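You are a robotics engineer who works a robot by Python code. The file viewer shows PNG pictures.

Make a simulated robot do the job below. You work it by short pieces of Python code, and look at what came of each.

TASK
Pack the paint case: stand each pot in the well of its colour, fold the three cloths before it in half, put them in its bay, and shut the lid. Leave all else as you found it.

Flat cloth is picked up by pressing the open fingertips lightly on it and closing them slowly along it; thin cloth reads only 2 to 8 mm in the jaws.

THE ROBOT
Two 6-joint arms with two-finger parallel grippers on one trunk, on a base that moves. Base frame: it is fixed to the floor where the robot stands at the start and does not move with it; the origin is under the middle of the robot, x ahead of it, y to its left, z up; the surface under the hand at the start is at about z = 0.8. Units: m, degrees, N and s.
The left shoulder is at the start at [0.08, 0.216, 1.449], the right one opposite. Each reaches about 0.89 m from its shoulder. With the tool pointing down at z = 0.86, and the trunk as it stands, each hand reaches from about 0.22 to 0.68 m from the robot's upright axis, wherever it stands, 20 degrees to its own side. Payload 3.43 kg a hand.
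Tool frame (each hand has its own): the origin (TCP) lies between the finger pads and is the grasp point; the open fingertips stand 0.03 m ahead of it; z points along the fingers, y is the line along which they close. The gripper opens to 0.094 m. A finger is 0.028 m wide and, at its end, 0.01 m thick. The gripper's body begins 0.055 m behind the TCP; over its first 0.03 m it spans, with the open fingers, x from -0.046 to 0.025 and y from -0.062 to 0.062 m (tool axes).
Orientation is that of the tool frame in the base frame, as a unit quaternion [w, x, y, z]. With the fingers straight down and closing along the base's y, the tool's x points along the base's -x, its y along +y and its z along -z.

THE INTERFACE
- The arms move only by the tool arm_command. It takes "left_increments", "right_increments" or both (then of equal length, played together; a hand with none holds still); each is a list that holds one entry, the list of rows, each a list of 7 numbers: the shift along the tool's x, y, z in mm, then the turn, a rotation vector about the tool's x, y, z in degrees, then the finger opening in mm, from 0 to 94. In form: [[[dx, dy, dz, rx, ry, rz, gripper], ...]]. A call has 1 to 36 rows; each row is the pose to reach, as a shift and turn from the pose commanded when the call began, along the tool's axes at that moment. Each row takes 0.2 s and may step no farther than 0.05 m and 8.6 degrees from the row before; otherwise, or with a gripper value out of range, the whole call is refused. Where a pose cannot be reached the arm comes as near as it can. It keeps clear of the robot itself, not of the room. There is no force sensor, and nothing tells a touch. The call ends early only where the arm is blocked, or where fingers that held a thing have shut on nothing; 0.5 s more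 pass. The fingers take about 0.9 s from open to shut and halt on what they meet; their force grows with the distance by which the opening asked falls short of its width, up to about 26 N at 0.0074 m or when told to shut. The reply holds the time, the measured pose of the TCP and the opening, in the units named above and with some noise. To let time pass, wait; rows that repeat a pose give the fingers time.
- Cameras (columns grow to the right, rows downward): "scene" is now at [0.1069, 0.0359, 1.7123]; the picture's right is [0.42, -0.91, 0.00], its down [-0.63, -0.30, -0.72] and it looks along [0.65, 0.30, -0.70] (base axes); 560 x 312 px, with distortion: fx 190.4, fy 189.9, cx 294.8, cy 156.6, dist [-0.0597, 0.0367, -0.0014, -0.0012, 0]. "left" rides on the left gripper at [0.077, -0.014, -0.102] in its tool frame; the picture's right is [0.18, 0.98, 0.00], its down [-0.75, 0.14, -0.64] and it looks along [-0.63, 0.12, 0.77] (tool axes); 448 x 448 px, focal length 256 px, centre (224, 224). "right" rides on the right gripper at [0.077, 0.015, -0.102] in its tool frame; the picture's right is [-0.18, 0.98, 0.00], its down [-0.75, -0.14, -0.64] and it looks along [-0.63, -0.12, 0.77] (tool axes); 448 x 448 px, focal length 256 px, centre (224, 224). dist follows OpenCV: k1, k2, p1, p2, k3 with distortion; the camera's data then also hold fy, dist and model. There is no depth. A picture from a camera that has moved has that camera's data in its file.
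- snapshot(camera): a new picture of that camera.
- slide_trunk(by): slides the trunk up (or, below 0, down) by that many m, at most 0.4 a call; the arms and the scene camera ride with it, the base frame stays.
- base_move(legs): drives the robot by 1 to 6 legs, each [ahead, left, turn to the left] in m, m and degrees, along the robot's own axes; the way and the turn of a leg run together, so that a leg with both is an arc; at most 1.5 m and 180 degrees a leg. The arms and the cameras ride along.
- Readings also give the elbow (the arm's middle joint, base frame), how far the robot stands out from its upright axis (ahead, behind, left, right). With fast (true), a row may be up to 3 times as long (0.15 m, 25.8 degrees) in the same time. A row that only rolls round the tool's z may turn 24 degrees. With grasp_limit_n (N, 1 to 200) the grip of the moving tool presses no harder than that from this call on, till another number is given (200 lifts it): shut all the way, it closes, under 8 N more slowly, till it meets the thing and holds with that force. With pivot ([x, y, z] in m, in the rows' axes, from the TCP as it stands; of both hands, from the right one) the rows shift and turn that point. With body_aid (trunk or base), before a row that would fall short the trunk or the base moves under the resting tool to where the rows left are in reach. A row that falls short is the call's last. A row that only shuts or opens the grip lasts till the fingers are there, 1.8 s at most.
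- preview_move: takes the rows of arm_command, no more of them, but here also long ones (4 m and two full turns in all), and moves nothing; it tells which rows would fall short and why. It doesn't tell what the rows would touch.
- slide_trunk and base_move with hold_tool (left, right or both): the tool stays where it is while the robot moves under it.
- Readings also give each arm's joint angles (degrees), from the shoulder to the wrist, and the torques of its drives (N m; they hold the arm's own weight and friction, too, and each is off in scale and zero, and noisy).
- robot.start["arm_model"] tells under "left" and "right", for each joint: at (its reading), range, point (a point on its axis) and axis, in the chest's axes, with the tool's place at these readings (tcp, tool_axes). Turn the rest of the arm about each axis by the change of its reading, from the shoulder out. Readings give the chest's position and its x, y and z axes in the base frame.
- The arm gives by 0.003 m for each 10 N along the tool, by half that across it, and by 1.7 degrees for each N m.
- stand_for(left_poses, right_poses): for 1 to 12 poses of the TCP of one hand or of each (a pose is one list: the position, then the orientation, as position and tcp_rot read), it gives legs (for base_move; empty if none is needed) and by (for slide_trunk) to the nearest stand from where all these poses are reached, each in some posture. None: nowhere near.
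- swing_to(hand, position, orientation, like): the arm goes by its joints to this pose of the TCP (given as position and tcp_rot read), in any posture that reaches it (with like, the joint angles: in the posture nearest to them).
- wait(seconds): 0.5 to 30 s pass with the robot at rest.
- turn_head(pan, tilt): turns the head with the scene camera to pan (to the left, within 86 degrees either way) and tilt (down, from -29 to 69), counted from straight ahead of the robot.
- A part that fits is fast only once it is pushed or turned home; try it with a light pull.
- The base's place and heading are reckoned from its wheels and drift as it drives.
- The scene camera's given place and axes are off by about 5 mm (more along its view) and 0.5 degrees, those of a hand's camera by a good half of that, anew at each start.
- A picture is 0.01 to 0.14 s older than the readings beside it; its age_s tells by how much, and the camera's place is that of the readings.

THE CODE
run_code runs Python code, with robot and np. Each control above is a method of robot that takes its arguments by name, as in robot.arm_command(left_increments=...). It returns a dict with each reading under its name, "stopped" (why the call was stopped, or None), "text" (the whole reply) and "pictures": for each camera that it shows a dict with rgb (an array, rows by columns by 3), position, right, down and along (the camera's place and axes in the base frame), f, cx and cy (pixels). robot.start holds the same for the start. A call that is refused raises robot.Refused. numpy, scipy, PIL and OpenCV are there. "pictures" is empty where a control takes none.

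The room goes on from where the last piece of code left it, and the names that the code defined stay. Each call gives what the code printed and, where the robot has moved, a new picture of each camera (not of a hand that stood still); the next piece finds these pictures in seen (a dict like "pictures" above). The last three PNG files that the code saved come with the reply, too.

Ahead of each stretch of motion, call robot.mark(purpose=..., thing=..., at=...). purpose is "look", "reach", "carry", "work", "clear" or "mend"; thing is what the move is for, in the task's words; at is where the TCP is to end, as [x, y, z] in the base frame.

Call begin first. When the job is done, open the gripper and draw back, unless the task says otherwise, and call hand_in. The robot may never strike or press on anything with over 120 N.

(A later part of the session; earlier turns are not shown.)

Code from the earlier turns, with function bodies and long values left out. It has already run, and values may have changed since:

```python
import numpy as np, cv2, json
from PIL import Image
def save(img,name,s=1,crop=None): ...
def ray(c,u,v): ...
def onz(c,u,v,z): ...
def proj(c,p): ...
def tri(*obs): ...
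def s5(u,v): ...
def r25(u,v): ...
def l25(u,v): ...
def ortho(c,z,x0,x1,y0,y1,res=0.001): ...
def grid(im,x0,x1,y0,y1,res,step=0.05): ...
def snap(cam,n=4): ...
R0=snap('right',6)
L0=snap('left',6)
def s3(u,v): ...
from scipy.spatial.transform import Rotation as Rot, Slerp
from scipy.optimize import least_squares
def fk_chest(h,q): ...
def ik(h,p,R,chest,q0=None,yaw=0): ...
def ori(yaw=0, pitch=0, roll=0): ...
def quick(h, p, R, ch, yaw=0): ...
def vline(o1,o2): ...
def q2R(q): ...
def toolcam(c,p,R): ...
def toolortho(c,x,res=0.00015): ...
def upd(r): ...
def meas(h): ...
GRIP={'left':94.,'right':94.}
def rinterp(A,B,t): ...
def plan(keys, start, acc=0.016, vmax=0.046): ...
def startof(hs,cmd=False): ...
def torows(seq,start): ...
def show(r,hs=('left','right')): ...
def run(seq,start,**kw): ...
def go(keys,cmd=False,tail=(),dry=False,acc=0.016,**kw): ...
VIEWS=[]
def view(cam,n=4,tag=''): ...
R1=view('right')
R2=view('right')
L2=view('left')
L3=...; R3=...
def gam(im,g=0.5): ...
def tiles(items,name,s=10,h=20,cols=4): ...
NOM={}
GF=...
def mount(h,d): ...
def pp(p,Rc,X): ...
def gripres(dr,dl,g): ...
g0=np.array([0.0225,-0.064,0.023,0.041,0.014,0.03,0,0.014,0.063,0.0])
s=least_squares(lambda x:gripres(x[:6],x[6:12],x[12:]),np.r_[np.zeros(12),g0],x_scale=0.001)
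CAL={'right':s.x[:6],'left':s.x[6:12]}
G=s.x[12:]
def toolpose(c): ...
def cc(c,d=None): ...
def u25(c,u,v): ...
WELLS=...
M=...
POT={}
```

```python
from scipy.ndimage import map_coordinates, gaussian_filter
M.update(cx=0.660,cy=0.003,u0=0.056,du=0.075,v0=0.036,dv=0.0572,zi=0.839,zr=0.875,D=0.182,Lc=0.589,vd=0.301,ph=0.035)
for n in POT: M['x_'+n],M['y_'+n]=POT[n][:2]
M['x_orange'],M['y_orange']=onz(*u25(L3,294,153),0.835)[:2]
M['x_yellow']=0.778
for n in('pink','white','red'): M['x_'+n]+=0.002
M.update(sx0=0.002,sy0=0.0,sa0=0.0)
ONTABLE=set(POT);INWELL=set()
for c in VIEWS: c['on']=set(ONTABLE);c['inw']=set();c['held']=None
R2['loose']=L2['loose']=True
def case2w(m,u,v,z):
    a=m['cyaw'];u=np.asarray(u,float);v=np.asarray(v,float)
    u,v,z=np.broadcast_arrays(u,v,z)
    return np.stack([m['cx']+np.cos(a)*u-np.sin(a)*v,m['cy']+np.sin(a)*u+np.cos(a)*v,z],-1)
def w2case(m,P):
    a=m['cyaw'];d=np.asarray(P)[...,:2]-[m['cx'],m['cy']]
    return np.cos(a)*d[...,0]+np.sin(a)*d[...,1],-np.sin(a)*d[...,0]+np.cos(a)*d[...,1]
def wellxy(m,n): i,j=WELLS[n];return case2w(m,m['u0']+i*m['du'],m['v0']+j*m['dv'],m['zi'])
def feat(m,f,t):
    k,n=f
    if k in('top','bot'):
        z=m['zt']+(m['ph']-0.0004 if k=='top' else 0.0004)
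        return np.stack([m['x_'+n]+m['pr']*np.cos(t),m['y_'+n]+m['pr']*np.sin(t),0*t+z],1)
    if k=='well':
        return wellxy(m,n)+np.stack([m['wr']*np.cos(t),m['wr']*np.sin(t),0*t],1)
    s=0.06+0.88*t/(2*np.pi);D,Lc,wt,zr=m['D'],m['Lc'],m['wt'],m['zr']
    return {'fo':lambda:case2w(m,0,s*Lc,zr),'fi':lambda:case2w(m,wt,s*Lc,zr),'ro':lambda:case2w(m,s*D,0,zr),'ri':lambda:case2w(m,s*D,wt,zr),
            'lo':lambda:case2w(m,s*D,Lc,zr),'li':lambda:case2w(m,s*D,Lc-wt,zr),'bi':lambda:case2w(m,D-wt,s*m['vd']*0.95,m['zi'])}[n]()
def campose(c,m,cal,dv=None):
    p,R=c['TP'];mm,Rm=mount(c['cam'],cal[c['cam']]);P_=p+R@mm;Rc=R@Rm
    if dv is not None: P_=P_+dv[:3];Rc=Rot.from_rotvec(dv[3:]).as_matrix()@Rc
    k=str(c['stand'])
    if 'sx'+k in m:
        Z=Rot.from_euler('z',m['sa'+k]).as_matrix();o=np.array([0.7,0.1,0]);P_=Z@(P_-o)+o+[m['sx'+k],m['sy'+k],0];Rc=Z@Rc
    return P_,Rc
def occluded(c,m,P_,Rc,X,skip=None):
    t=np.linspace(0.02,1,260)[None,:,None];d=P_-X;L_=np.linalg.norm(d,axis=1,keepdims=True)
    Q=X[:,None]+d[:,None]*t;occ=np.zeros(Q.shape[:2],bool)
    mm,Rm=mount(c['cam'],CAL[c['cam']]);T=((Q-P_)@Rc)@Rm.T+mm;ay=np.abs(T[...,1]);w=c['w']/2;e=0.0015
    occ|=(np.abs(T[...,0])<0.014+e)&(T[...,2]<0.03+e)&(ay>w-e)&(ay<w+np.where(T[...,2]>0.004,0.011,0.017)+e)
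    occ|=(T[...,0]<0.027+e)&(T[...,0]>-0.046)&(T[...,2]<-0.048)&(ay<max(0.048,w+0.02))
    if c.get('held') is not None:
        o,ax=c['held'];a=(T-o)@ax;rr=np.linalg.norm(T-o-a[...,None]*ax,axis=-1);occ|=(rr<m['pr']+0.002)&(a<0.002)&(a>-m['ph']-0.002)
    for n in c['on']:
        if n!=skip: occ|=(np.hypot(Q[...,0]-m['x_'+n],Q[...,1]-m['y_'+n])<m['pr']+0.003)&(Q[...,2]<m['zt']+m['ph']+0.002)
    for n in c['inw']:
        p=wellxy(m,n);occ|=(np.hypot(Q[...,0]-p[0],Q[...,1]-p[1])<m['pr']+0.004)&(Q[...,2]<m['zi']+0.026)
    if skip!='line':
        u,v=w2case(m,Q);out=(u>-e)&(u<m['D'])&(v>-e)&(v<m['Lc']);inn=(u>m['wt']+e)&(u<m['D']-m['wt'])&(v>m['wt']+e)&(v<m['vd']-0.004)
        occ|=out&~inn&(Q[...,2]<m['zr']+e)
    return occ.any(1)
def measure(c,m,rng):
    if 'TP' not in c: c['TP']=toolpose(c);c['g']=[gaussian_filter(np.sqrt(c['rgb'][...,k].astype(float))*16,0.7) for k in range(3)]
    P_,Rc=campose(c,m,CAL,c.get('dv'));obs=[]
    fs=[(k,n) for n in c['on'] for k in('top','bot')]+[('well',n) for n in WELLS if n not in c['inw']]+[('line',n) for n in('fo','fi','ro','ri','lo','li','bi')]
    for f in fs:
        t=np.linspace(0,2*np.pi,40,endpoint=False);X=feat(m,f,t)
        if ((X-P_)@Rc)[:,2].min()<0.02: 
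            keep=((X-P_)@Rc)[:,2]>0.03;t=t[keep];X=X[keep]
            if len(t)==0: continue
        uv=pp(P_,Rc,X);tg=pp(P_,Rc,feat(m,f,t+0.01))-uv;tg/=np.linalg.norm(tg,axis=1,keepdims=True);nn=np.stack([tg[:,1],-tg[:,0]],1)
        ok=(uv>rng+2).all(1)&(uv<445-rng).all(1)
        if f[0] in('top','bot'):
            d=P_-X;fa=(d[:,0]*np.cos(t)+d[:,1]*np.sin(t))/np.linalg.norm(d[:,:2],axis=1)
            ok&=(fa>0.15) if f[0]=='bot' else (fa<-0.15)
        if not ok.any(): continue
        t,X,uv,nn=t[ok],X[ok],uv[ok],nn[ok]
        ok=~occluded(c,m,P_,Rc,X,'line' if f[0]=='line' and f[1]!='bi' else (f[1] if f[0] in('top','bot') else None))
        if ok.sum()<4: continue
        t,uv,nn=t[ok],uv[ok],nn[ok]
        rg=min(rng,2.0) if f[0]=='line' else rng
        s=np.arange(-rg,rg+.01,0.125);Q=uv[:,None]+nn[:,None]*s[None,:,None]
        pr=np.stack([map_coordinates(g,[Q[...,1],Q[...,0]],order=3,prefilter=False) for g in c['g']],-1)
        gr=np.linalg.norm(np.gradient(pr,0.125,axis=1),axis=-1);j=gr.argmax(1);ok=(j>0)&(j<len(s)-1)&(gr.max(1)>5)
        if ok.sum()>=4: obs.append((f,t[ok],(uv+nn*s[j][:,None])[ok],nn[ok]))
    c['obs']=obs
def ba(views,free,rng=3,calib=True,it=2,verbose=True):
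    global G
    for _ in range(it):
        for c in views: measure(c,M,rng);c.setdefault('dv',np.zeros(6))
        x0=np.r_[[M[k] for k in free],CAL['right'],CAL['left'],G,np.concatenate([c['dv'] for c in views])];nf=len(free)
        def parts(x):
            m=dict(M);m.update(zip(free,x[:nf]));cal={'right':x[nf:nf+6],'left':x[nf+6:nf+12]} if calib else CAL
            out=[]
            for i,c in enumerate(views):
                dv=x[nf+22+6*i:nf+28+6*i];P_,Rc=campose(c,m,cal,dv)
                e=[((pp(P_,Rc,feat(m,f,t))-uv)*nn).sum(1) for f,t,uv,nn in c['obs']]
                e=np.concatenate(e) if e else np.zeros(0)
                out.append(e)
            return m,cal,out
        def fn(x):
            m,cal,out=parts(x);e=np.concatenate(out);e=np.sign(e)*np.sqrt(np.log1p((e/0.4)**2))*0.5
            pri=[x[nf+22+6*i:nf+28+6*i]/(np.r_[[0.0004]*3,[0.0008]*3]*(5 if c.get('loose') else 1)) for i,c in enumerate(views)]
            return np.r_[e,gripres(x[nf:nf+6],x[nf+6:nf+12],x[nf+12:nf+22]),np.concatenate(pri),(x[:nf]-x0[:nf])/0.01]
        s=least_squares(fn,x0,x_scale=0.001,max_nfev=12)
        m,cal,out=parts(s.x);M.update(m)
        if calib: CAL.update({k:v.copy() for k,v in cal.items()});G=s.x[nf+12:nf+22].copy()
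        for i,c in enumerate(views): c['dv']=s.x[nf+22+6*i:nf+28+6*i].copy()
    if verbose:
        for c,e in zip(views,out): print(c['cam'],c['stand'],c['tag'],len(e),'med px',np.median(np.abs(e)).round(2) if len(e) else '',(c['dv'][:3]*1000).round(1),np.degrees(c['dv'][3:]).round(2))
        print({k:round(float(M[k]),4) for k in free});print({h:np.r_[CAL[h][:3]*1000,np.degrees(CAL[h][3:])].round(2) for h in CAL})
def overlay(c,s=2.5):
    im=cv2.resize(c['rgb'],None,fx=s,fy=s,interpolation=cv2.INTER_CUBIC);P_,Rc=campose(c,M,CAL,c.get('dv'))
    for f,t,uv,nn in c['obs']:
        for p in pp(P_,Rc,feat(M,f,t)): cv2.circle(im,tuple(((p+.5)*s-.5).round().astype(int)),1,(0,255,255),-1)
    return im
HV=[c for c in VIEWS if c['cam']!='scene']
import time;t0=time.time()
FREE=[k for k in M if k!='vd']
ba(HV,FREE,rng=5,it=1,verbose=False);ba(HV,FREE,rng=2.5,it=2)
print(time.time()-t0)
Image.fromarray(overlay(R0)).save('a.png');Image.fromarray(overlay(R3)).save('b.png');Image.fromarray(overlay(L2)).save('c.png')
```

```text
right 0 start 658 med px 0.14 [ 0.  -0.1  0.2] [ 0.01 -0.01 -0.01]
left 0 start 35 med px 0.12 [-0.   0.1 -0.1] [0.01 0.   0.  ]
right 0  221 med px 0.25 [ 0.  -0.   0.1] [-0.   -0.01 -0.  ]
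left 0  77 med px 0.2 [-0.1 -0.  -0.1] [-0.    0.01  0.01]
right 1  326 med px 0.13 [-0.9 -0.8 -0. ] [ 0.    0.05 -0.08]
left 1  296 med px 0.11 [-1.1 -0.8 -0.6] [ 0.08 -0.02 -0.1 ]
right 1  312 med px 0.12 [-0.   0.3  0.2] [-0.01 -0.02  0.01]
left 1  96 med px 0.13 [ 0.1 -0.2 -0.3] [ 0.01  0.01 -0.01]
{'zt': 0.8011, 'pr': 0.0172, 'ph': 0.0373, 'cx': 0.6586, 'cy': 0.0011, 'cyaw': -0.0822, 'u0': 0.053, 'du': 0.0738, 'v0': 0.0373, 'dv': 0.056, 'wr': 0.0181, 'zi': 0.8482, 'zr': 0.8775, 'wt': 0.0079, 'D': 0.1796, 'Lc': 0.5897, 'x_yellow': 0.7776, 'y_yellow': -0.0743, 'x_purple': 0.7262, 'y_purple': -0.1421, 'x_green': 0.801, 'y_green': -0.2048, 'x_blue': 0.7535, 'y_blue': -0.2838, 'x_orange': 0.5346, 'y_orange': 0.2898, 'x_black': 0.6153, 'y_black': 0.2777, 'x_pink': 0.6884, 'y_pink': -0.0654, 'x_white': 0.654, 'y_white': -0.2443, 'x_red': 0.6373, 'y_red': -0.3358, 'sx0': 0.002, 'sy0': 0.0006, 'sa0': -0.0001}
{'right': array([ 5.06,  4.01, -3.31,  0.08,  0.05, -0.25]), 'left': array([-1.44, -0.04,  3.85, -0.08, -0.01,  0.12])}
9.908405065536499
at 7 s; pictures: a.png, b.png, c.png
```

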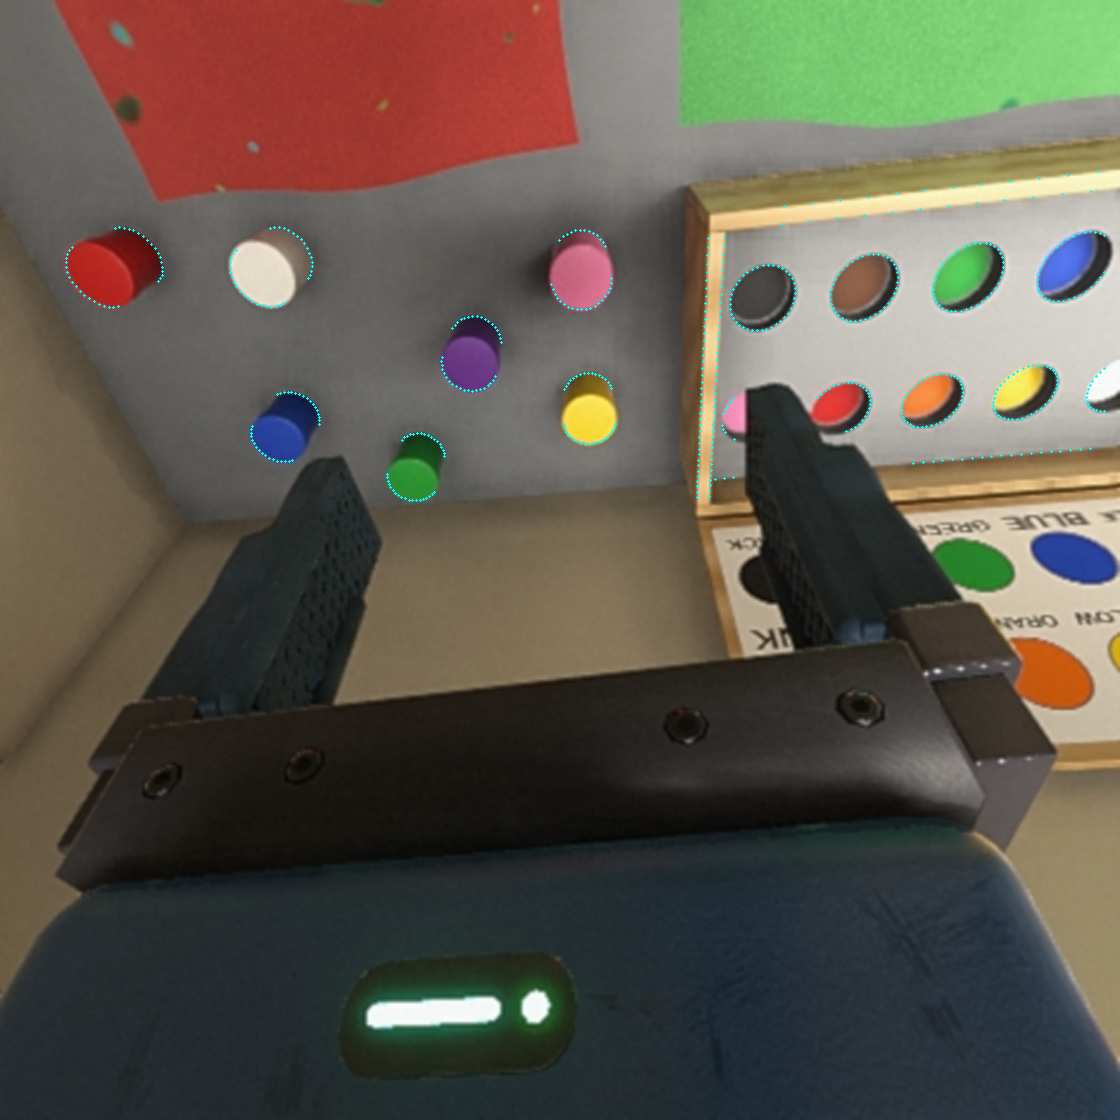

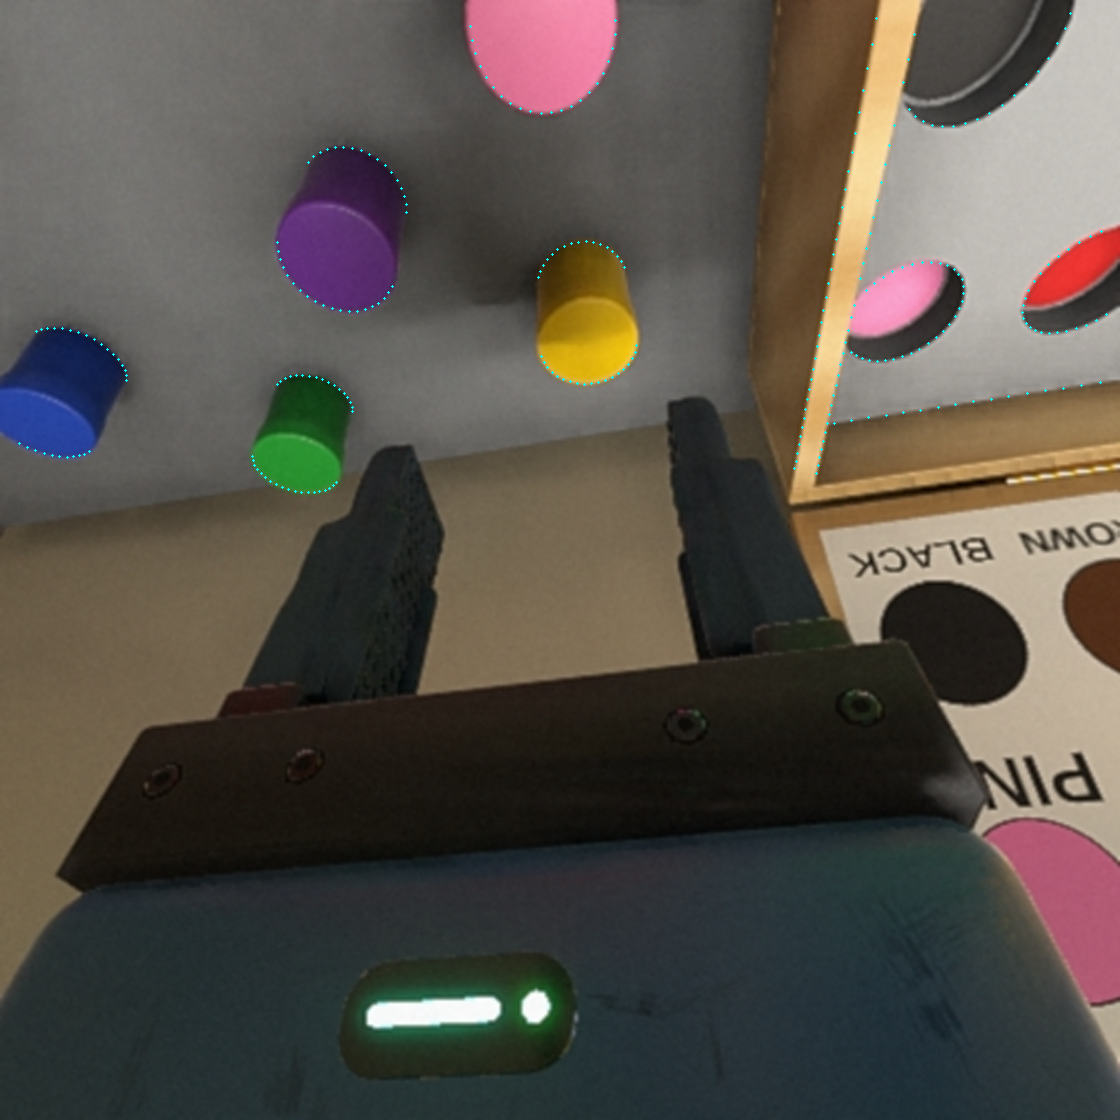

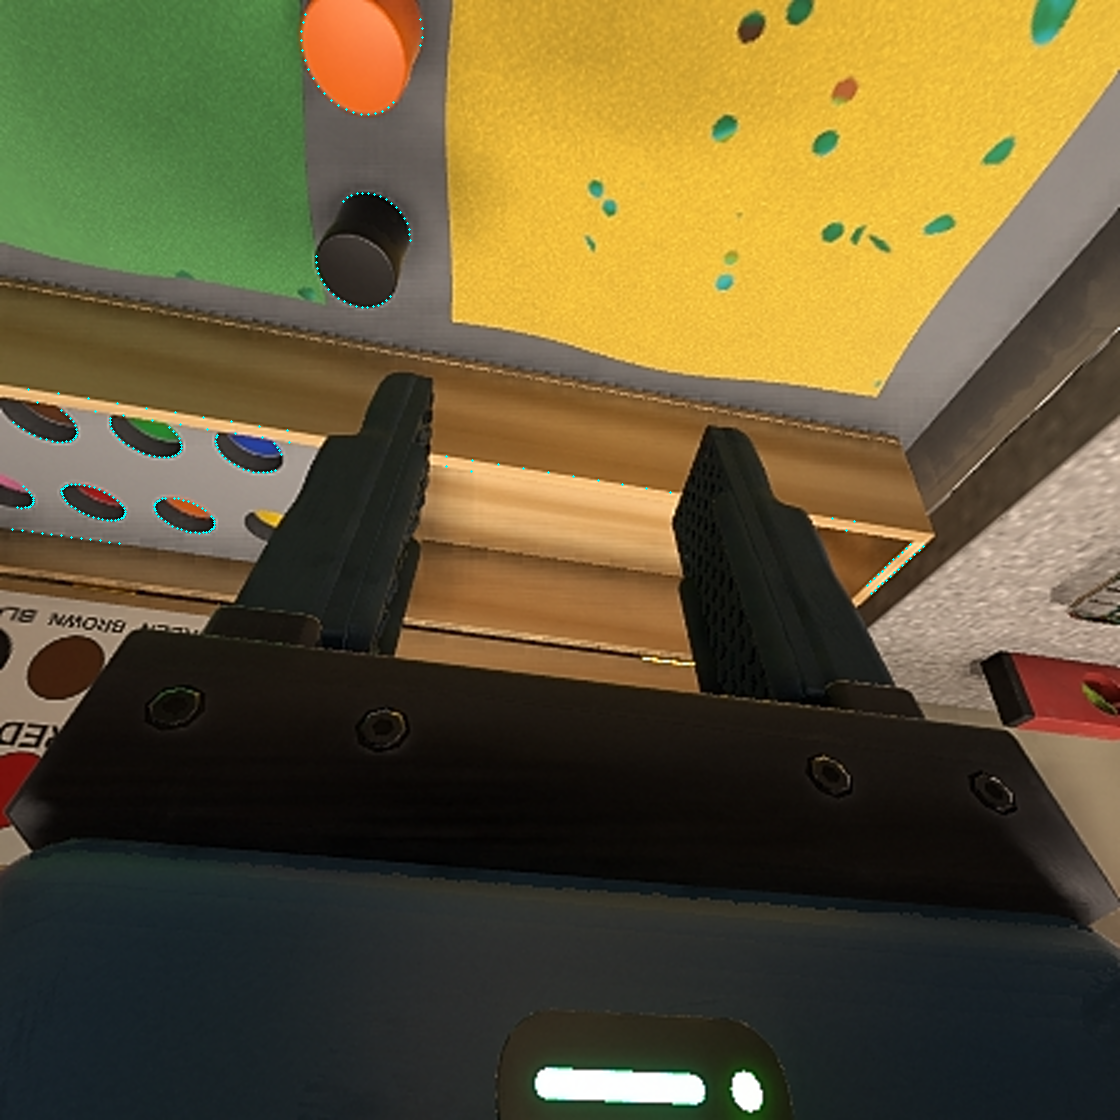

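```python
def wcam(c):
    if 'TP' not in c: measure(c,M,2)
    P_,Rc=campose(c,M,CAL,c.get('dv'));o=dict(c);o.update(position=P_,right=Rc[:,0],down=Rc[:,1],along=Rc[:,2],cx=223.5,cy=223.5);return o
def w25(c,u,v): return (wcam(c),(u+.5)/2.5-.5,(v+.5)/2.5-.5)
def circ(p,r,t=np.linspace(0,2*np.pi,60)): return np.array(p)+np.stack([r*np.cos(t),r*np.sin(t),0*t],1)
def zoom(c,box,curves,s=8):
    im=cv2.resize(gam(c['rgb'],0.7)[box[1]:box[3],box[0]:box[2]],None,fx=s,fy=s,interpolation=cv2.INTER_CUBIC);w=wcam(c)
    for X,col in curves:
        for p in proj(w,X): cv2.circle(im,tuple(((p-box[:2]+.5)*s-.5).round().astype(int)),1,col,-1)
    return im
cs=[(circ(wellxy(M,n)-[0,0,d],M['wr']),col) for n in('black','pink','red') for d,col in((0.008,(255,255,0)),(0.010,(0,255,0)),(0.012,(0,255,255)))]
Image.fromarray(zoom(R3,(325,0,448,150),cs)).save('a.png')
cs=[(circ([M['x_'+n],M['y_'+n],M['zt']+z],M['pr']),(0,255,255)) for n in('orange','black') for z in(0,M['ph'])]
Image.fromarray(zoom(L3,(75,5,170,180),cs,7)).save('b.png')
for nm,o in[('lid top right corner',[w25(R0,790,782),w25(R2,960,795)]),('black dot',[w25(R2,872,463),w25(R3,954,642)]),('pink dot',[w25(R2,941,641),w25(R3,1062,912)]),('brown',[w25(R2,1026,441),w25(L2,66,668)])]:
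    p,e=tri(*o);print(nm,p,w2case(M,p),e)
for n in WELLS: print(n,wellxy(M,n))
```

```text
lid top right corner [0.846  0.0027 1.0649] (np.float64(0.18672051098135656), np.float64(0.01703283052841782)) [0.0061, 0.0061]
black dot [0.8463 0.0232 0.9382] (np.float64(0.18533846120761266), np.float64(0.03748028848029901)) [0.0001, 0.0001]
pink dot [0.8514 0.0225 1.0136] (np.float64(0.19042191098807668), np.float64(0.03713962069920941)) [0.0001, 0.0001]
brown [0.8514 0.0791 0.9379] (np.float64(0.18573949874171428), np.float64(0.09361039536610509)) [0.0, 0.0]
black [0.7144 0.0339 0.8482]
brown [0.719  0.0897 0.8482]
green [0.7236 0.1455 0.8482]
blue [0.7282 0.2013 0.8482]
purple [0.7328 0.2571 0.8482]
pink [0.788  0.0278 0.8482]
red [0.7926 0.0836 0.8482]
orange [0.7972 0.1394 0.8482]
yellow [0.8018 0.1952 0.8482]
white [0.8064 0.251  0.8482]
at 7 s; pictures: a.png, b.png
```

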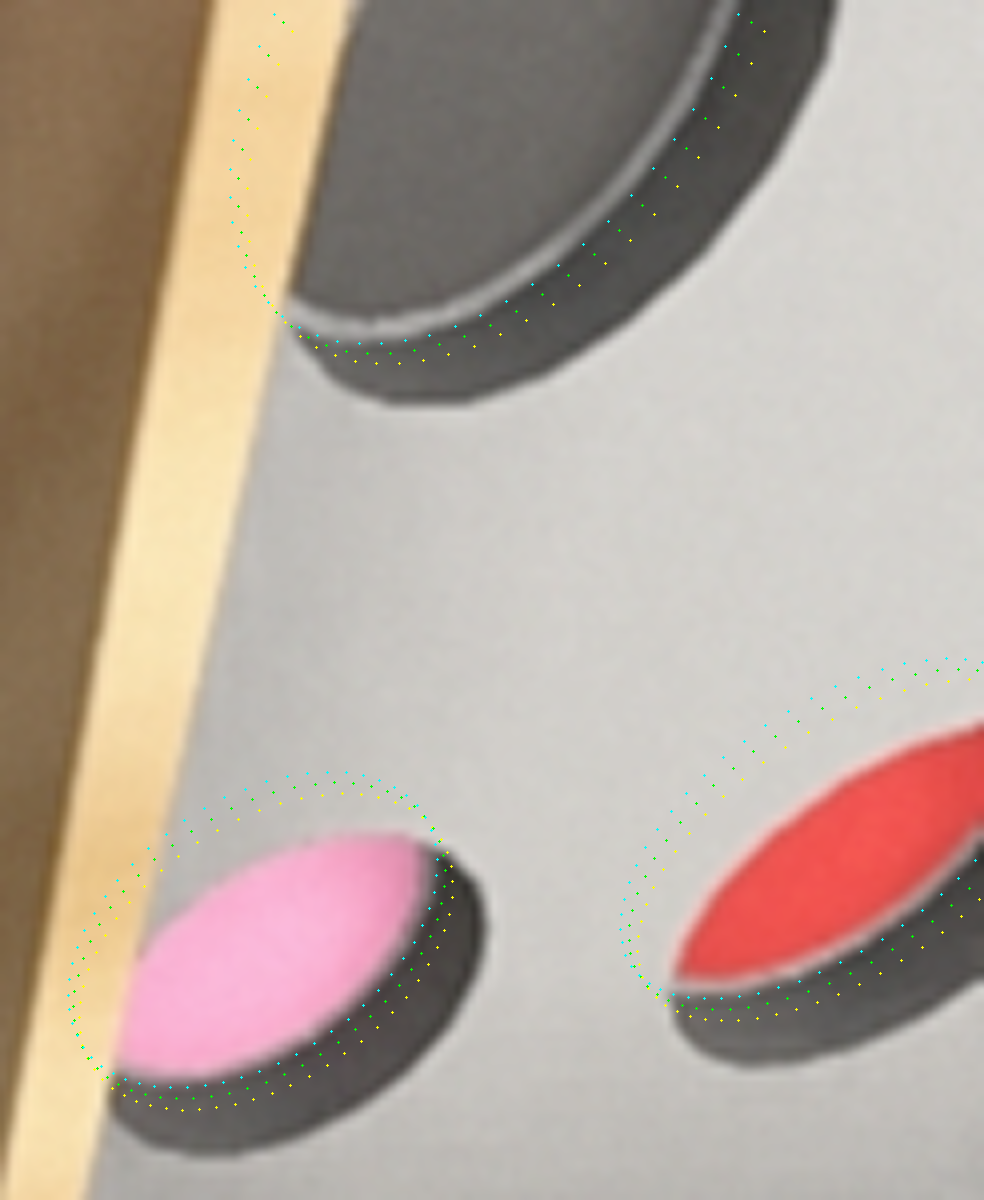

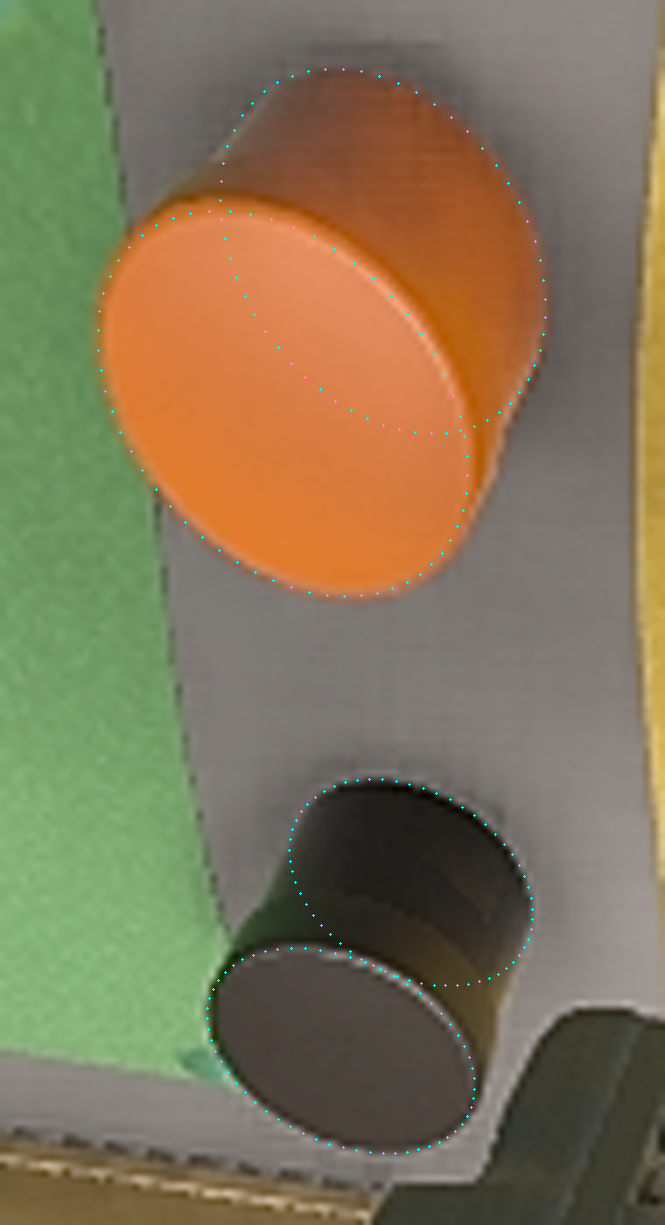

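```python
M['pb']=0.0168
_feat=feat
def feat(m,f,t):
    k,n=f
    if k=='bot': return np.stack([m['x_'+n]+m['pb']*np.cos(t),m['y_'+n]+m['pb']*np.sin(t),0*t+m['zt']+0.0003],1)
    return _feat(m,f,t)
FREE=[k for k in M if k!='vd']
ba(HV,FREE,rng=2.5,it=2)
CY=np.degrees(M['cyaw'])
def potgrasp(n,R):
    return np.array([M['x_'+n],M['y_'+n],M['zt']+M['ph']-0.0055])-0.019*R[:,2]
Z=np.array([0,0,1.])
def reach_pot(h,n,R,via=(),up=0.045):
    g=potgrasp(n,R)
    robot.mark(purpose='reach',thing=n+' pot',at=g.round(3).tolist())
    r=go(list(via)+[{h:(g+up*Z,R,56),'b':0.025},{h:(g,R,56),'v':0.025}],tail=[0],grasp_limit_n=12)
    return hview(h,n+' gripped')
def hview(h,tag='',held=None,n=3):
    c=view(h,n,tag);c['on']=set(ONTABLE);c['inw']=set(INWELL);c['held']=held;return c
c=reach_pot('right','yellow',ori(CY,15))
ba([c],['x_yellow','y_yellow'],rng=4,calib=False)
Image.fromarray(overlay(c)).save('a.png')
```

```text
right 0 start 660 med px 0.13 [ 0.  -0.1  0.3] [ 0.01 -0.01 -0.01]
left 0 start 35 med px 0.11 [ 0.   0.1 -0.1] [0.01 0.   0.  ]
right 0  221 med px 0.25 [ 0.1 -0.   0.1] [-0.01 -0.    0.01]
left 0  80 med px 0.15 [-0.1 -0.  -0.1] [ 0.    0.02 -0.  ]
right 1  326 med px 0.13 [-1.  -0.7  0. ] [-0.01  0.03 -0.07]
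left 1  304 med px 0.12 [-1.  -0.9 -0.6] [ 0.08 -0.01 -0.07]
right 1  312 med px 0.12 [-0.   0.3  0.2] [-0.   -0.02  0.01]
left 1  99 med px 0.13 [ 0.1 -0.2 -0.3] [ 0.01  0.01 -0.01]
{'zt': 0.8005, 'pr': 0.0177, 'ph': 0.0376, 'cx': 0.6584, 'cy': 0.0011, 'cyaw': -0.0822, 'u0': 0.053, 'du': 0.0739, 'v0': 0.0373, 'dv': 0.056, 'wr': 0.0181, 'zi': 0.8484, 'zr': 0.8777, 'wt': 0.0079, 'D': 0.1797, 'Lc': 0.5896, 'x_yellow': 0.7772, 'y_yellow': -0.0742, 'x_purple': 0.7258, 'y_purple': -0.1419, 'x_green': 0.8008, 'y_green': -0.2048, 'x_blue': 0.7534, 'y_blue': -0.2838, 'x_orange': 0.5341, 'y_orange': 0.2901, 'x_black': 0.6149, 'y_black': 0.2778, 'x_pink': 0.6879, 'y_pink': -0.0655, 'x_white': 0.6536, 'y_white': -0.244, 'x_red': 0.637, 'y_red': -0.3355, 'sx0': 0.0018, 'sy0': 0.0007, 'sa0': -0.0002, 'pb': 0.0166}
{'right': array([ 5.24,  4.08, -3.44,  0.04,  0.03, -0.25]), 'left': array([-1.3 , -0.08,  3.71, -0.09, -0.02,  0.13])}
t 10.6 stopped None chest [0.1716, 0.1891, 1.3685]
  right [0.7725, -0.0739, 0.851] yaw/pitch/roll [-4.6 15.  -0.2] w 0.0346 q [5.5, 18.4, 0.0, 80.5, -0.1, -84.0, -0.6]
right 1 yellow gripped 147 med px 0.26 [-0.5  0.2 -0.2] [ 0.    0.   -0.01]
{'x_yellow': 0.7771, 'y_yellow': -0.0747}
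{'right': array([ 5.24,  4.08, -3.44,  0.04,  0.03, -0.25]), 'left': array([-1.3 , -0.08,  3.71, -0.09, -0.02,  0.13])}
at 11 s; pictures: scene, right, a.png
```

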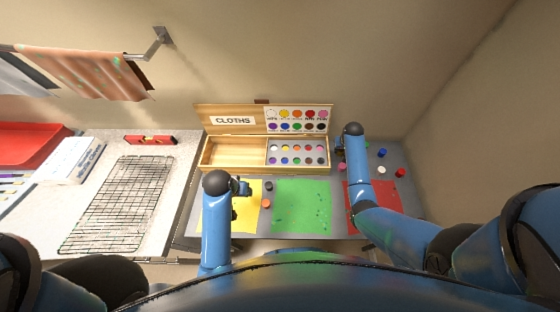

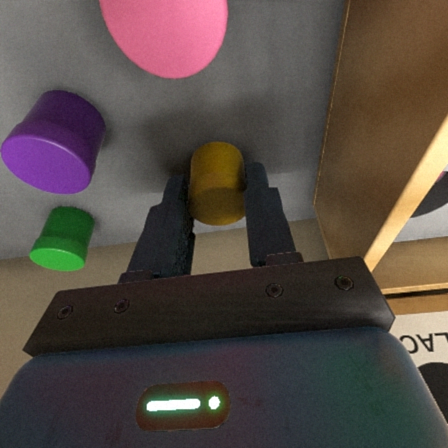

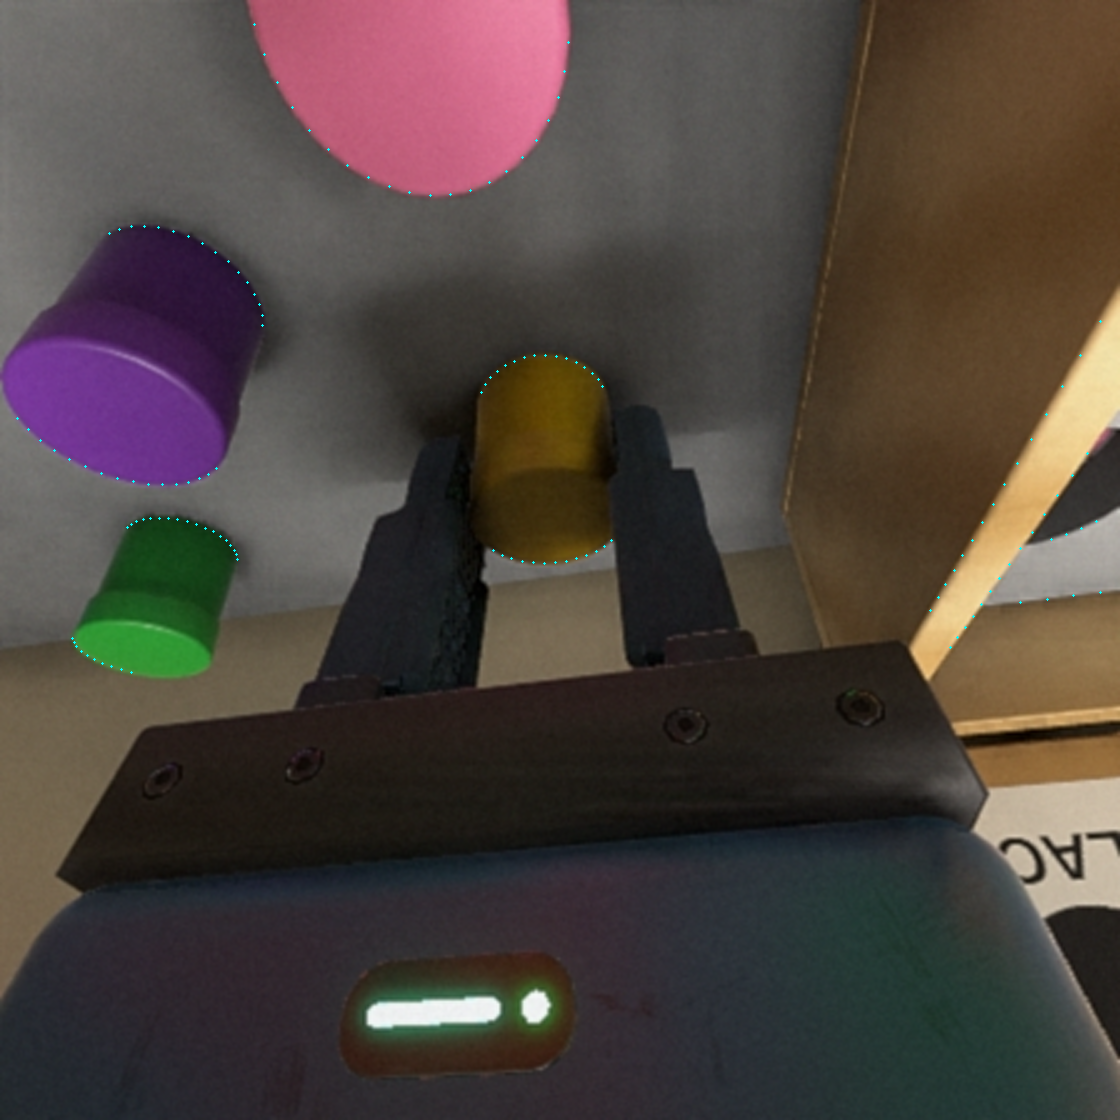

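```python
def truetool(c):
    P_,Rc=campose(c,M,CAL,c.get('dv'));mm,Rm=mount(c['cam'],CAL[c['cam']]);R=Rc@Rm.T;return P_-R@mm,R
HELD={}
def sethold(c,n):
    p,R=truetool(c);b=np.array([M['x_'+n],M['y_'+n],M['zt']])
    HELD[c['cam']]=dict(n=n,b=R.T@(b-p),ax=R.T@Z);ONTABLE.discard(n);print('held',HELD[c['cam']])
def fit_held(c,rng=3):
    H=HELD[c['cam']];mm,Rm=mount(c['cam'],CAL[c['cam']])
    def pts(x,k,t):
        ax=Rot.from_rotvec([x[3],x[4],0]).apply(H['ax']);e1=np.cross([0,1,0],ax);e1/=np.linalg.norm(e1);e2=np.cross(ax,e1)
        top=H['b']+H['ax']*M['ph']+x[:3]
        o,r_=(top-ax*0.0004,M['pr']) if k=='top' else (top-ax*(M['ph']-0.0003),M['pb'])
        return o+r_*(np.cos(t)[:,None]*e1+np.sin(t)[:,None]*e2),top,ax
    x=np.zeros(5)
    for it in range(2):
        obs=[]
        for k in('top','bot'):
            t=np.linspace(0,2*np.pi,72,endpoint=False);X,top,ax=pts(x,k,t);rad=X-X.mean(0);d=mm-X;d-=np.outer(d@ax,ax)
            fa=(rad*d).sum(1)/np.linalg.norm(rad,axis=1)/np.linalg.norm(d,axis=1);ok=fa>0.1 if k=='bot' else fa<-0.5
            t=t[ok];uv=pp(mm,Rm,X[ok]);tg=pp(mm,Rm,pts(x,k,t+.01)[0])-uv;tg/=np.linalg.norm(tg,axis=1,keepdims=True);nn=np.stack([tg[:,1],-tg[:,0]],1)
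            s=np.arange(-rng,rng+.01,0.125);Q=uv[:,None]+nn[:,None]*s[None,:,None]
            pr=np.stack([map_coordinates(g,[Q[...,1],Q[...,0]],order=3,prefilter=False) for g in c['g']],-1)
            gr=np.linalg.norm(np.gradient(pr,0.125,axis=1),axis=-1);j=gr.argmax(1);ok=(j>0)&(j<len(s)-1)&(gr.max(1)>4)
            obs.append((k,t[ok],(uv+nn*s[j][:,None])[ok],nn[ok]))
        def fn(x):
            e=np.concatenate([((pp(mm,Rm,pts(x,k,t)[0])-uv)*nn).sum(1) for k,t,uv,nn in obs if len(t)])
            return np.r_[np.sign(e)*np.sqrt(np.log1p((e/0.4)**2))*0.7,x[:3]/0.0004,x[3:]/np.radians(1.5)]
        x=least_squares(fn,x,x_scale=0.001).x
    _,top,ax=pts(x,'top',np.zeros(1));print('held shift mm',(x[:3]*1000).round(2),'tilt',np.degrees(x[3:]).round(2),[len(o[1]) for o in obs])
    H['b'],H['ax']=top-ax*M['ph'],ax
def carry_pot(h,R,via=()):
    H=HELD[h];n=H['n'];w=wellxy(M,n);p,Rn=meas(h)
    hov=w+0.008*Z-R@H['b'];zt_=M['zr']+0.022-(R@H['b'])[2]
    robot.mark(purpose='carry',thing=n+' pot',at=(hov-0.02*Z).round(3).tolist())
    r=go([{h:(np.r_[p[:2],zt_+0.004],Rn,0),'b':0.035}]+list(via)+[{h:(np.r_[hov[:2],zt_],R,0),'b':0.018},{h:(hov,R,0),'v':0.02}])
    return align(h)
def align(h):
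    H=HELD[h];n=H['n']
    c=hview(h,n+' hover',(H['b']+H['ax']*M['ph'],H['ax']));ba([c],[],rng=4,calib=False,it=1,verbose=False);ba([c],[],rng=2.5,calib=False,it=1);fit_held(c)
    p,R=truetool(c);b=p+R@H['b'];H['err']=wellxy(M,n)-b;H['up']=R@H['ax']
    print('to well mm',(H['err']*1000).round(2),'pot axis',H['up'].round(3))
    im=overlay(c);w=wcam(c)
    for X,col in((circ(b,M['pb']),(255,0,255)),(circ(b+H['up']*M['ph'],M['pr']),(255,0,255)),(circ(wellxy(M,n),M['wr']),(0,255,0))):
        for q in proj(w,X): cv2.circle(im,tuple(((q+.5)*2.5-.5).round().astype(int)),1,col,-1)
    Image.fromarray(im[:760]).save('a.png');return c
sethold(c,'yellow')
c=carry_pot('right',ori(CY,15))
```

```text
held {'n': 'yellow', 'b': array([ 0.0078, -0.0004,  0.05  ]), 'ax': array([-0.2578, -0.0039, -0.9662])}
t 13.6 stopped None chest [0.1716, 0.1892, 1.3685]
  right [0.7969, 0.1965, 0.9068] yaw/pitch/roll [-4.7 14.9  0. ] w 0.0346 q [-24.5, 31.8, 0.0, 69.3, -7.2, -88.0, 28.9]
right 1 yellow hover 257 med px 0.14 [-0.7  0.   0.2] [-0.    0.01 -0.03]
{}
{'right': array([ 5.24,  4.08, -3.44,  0.04,  0.03, -0.25]), 'left': array([-1.3 , -0.08,  3.71, -0.09, -0.02,  0.13])}
held shift mm [-0.12  0.06 -0.32] tilt [-0.23  2.06] [26, 31]
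to well mm [ 1.77 -1.   -8.68] pot axis [ 0.036 -0.013  0.999]
at 14 s; pictures: scene, right, a.png
```

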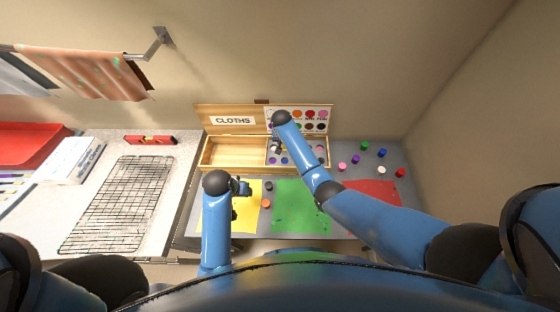

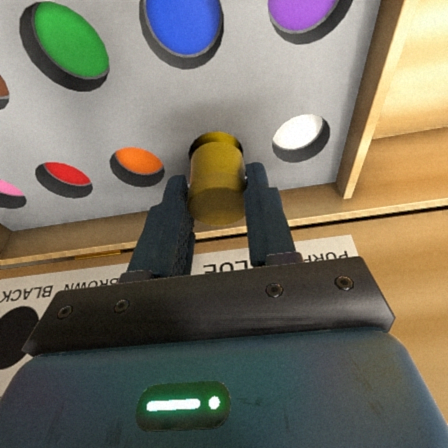

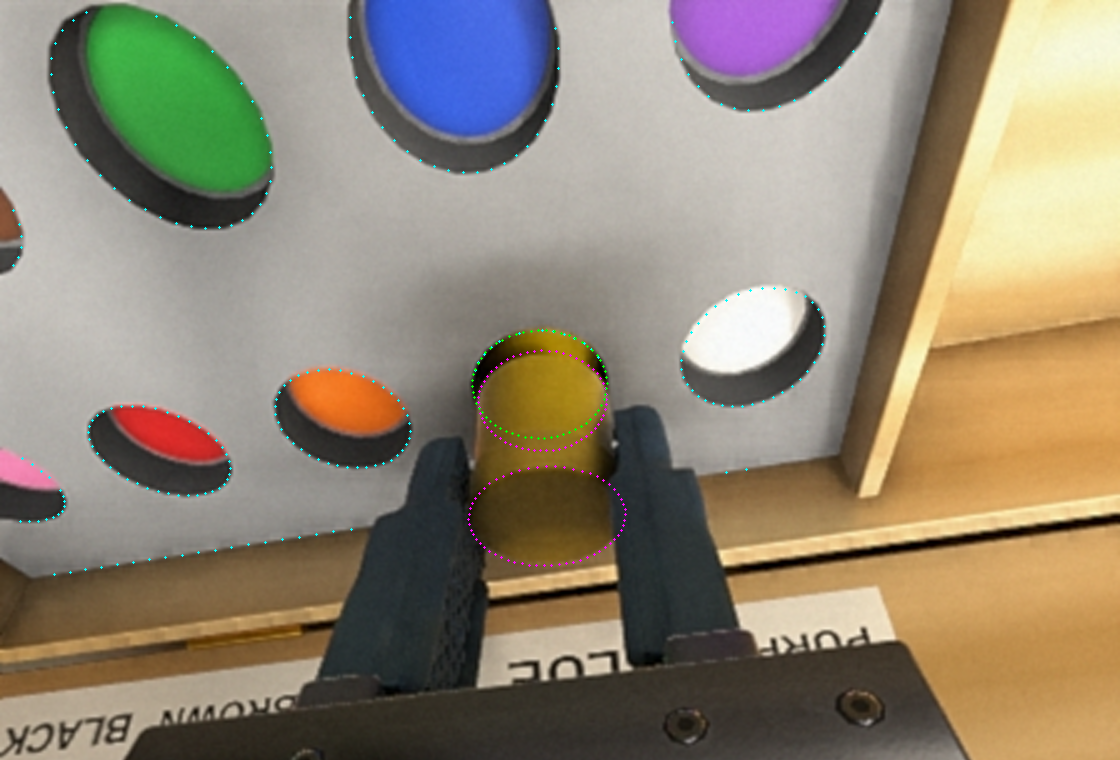

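```python
def insert(h,depth=0.0115):
    H=HELD[h];p,R=meas(h);e=H['err'].copy();e[:2]-=H['up'][:2]*0.004
    p1=p+np.r_[e[:2],e[2]+0.004];p2=p+e-depth*Z
    robot.mark(purpose='carry',thing=H['n']+' pot',at=p2.round(3).tolist())
    r=go([{h:(p1,R,0),'b':0.002,'v':0.005},{h:(p2,R,0),'v':0.007}])
    c=align(h);return c
c=insert('right')
```

```text
t 14.8 stopped None chest [0.1716, 0.1892, 1.3685]
  right [0.7986, 0.1954, 0.8866] yaw/pitch/roll [-4.8 14.9  0.2] w 0.0346 q [-24.3, 31.8, 0.0, 65.6, -7.2, -84.4, 29.2]
right 1 yellow hover 231 med px 0.23 [-0.7  0.1  0.3] [-0.01 -0.01 -0.01]
{}
{'right': array([ 5.24,  4.08, -3.44,  0.04,  0.03, -0.25]), 'left': array([-1.3 , -0.08,  3.71, -0.09, -0.02,  0.13])}
held shift mm [-0.07 -0.27 -0.05] tilt [ 2.   -1.16] [27, 2]
to well mm [-0.59  1.68 11.39] pot axis [0.018 0.022 1.   ]
at 15 s; pictures: scene, right, a.png
```

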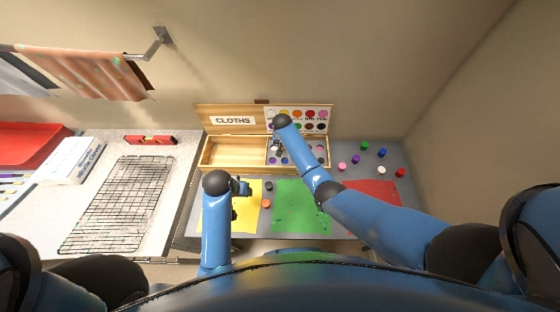

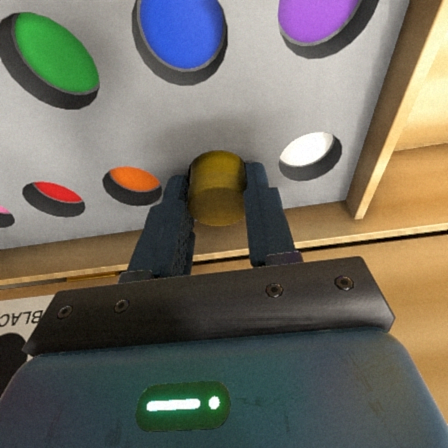

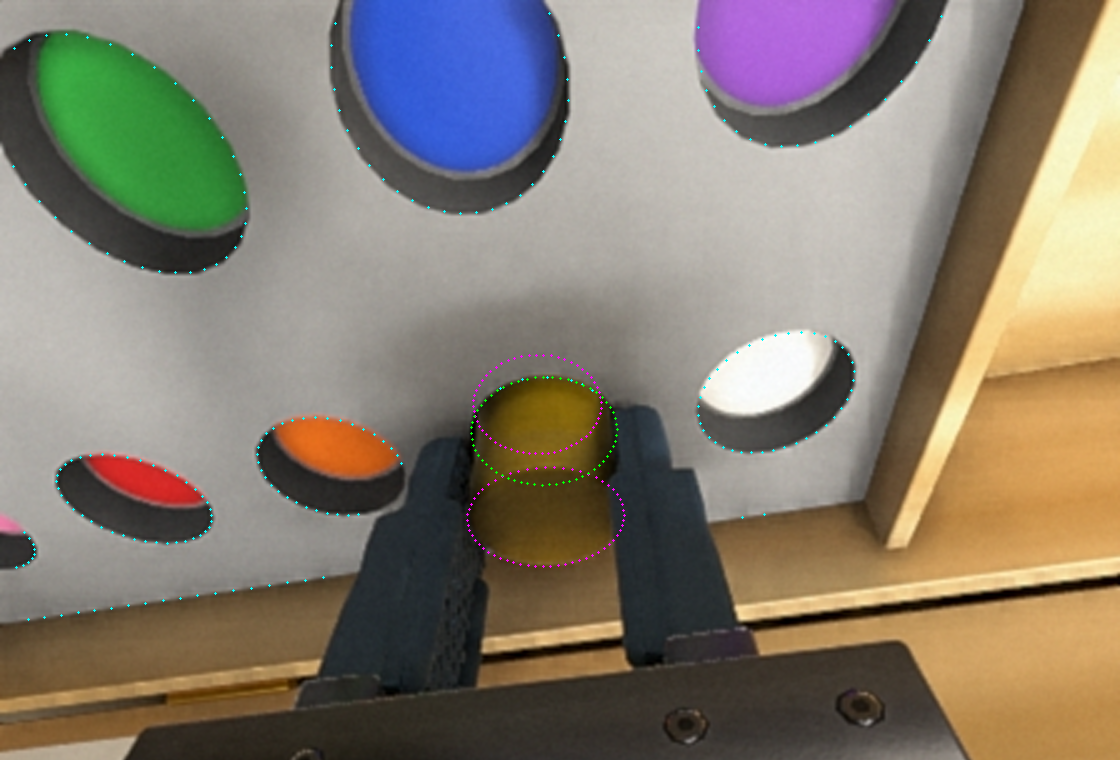

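```python
def release(h,w=45):
    n=HELD[h]['n'];p,R=meas(h)
    robot.mark(purpose='clear',thing=n+' pot',at=p.round(3).tolist())
    upd(robot.arm_command(**{h+'_increments':[[[0,0,0,0,0,0,w]]]}));GRIP[h]=w;INWELL.add(n);HELD.pop(h)
ZT=0.932
def next_pot(h,n,R,via=()):
    p,Rn=meas(h);g=potgrasp(n,R)
    v=[{h:(np.r_[p[:2],ZT],Rn,GRIP[h]),'b':0.02}]+list(via)
    robot.mark(purpose='reach',thing=n+' pot',at=g.round(3).tolist())
    r=go(v+[{h:(np.r_[g[:2],ZT-0.003],R,56),'b':0.04},{h:(g,R,56),'v':0.028}],tail=[0],grasp_limit_n=12)
    c=hview(h,n+' gripped');ba([c],['x_'+n,'y_'+n],rng=4,calib=False);Image.fromarray(overlay(c)[:760]).save('b.png');return c
release('right')
c=next_pot('right','green',ori(CY,15))
```

```text
t 21.0 stopped None chest [0.1715, 0.1891, 1.3685]
  right [0.7946, -0.2047, 0.8509] yaw/pitch/roll [-4.9 15.3 -0. ] w 0.0346 q [19.8, 27.3, 0.0, 66.8, 3.9, -79.3, -14.9]
right 1 green gripped 75 med px 0.27 [-0.   0.2  0.1] [-0.   -0.    0.01]
{'x_green': 0.8002, 'y_green': -0.2053}
{'right': array([ 5.24,  4.08, -3.44,  0.04,  0.03, -0.25]), 'left': array([-1.3 , -0.08,  3.71, -0.09, -0.02,  0.13])}
at 21 s; pictures: scene, right, b.png
```

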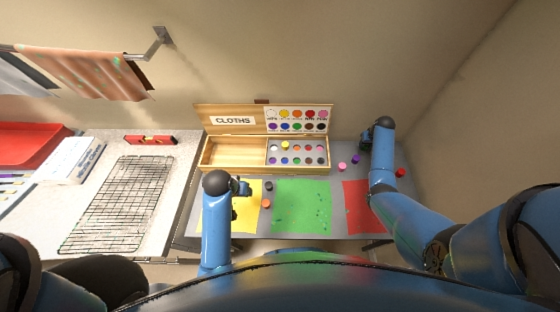

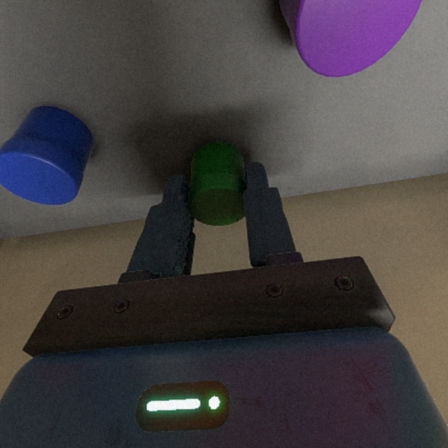

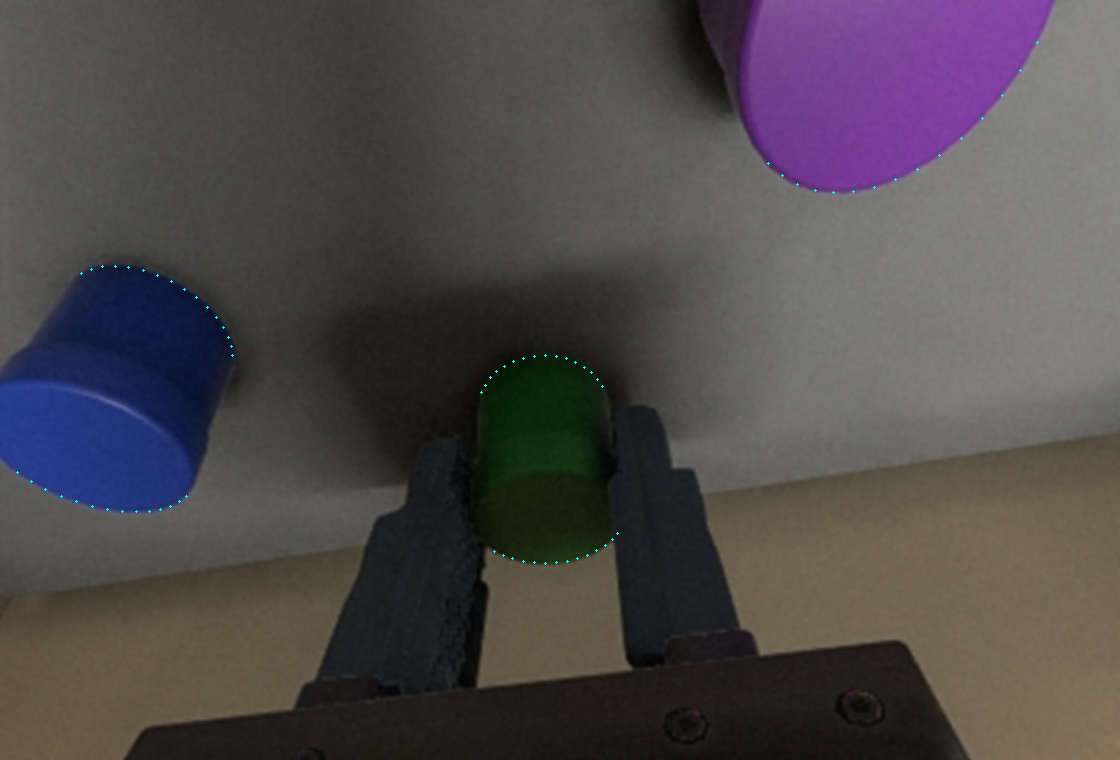

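```python
sethold(c,'green')
c=carry_pot('right',ori(CY,15))
```

```text
held {'n': 'green', 'b': array([ 0.0077, -0.0004,  0.0502]), 'ax': array([-0.2624, -0.0005, -0.965 ])}
t 24.3 stopped None chest [0.1715, 0.1892, 1.3685]
  right [0.718, 0.1462, 0.9067] yaw/pitch/roll [-4.7 14.8  0. ] w 0.0346 q [-22.9, 16.4, 0.0, 93.5, -6.9, -96.7, 26.2]
right 1 green hover 313 med px 0.23 [-0.6 -0.   0. ] [ 0.03 -0.03 -0.02]
{}
{'right': array([ 5.24,  4.08, -3.44,  0.04,  0.03, -0.25]), 'left': array([-1.3 , -0.08,  3.71, -0.09, -0.02,  0.13])}
held shift mm [-0.02 -0.02 -0.21] tilt [-0.01  0.67] [24, 28]
to well mm [ 1.38  0.13 -8.2 ] pot axis [ 0.018 -0.003  1.   ]
at 24 s; pictures: scene, right, a.png
```

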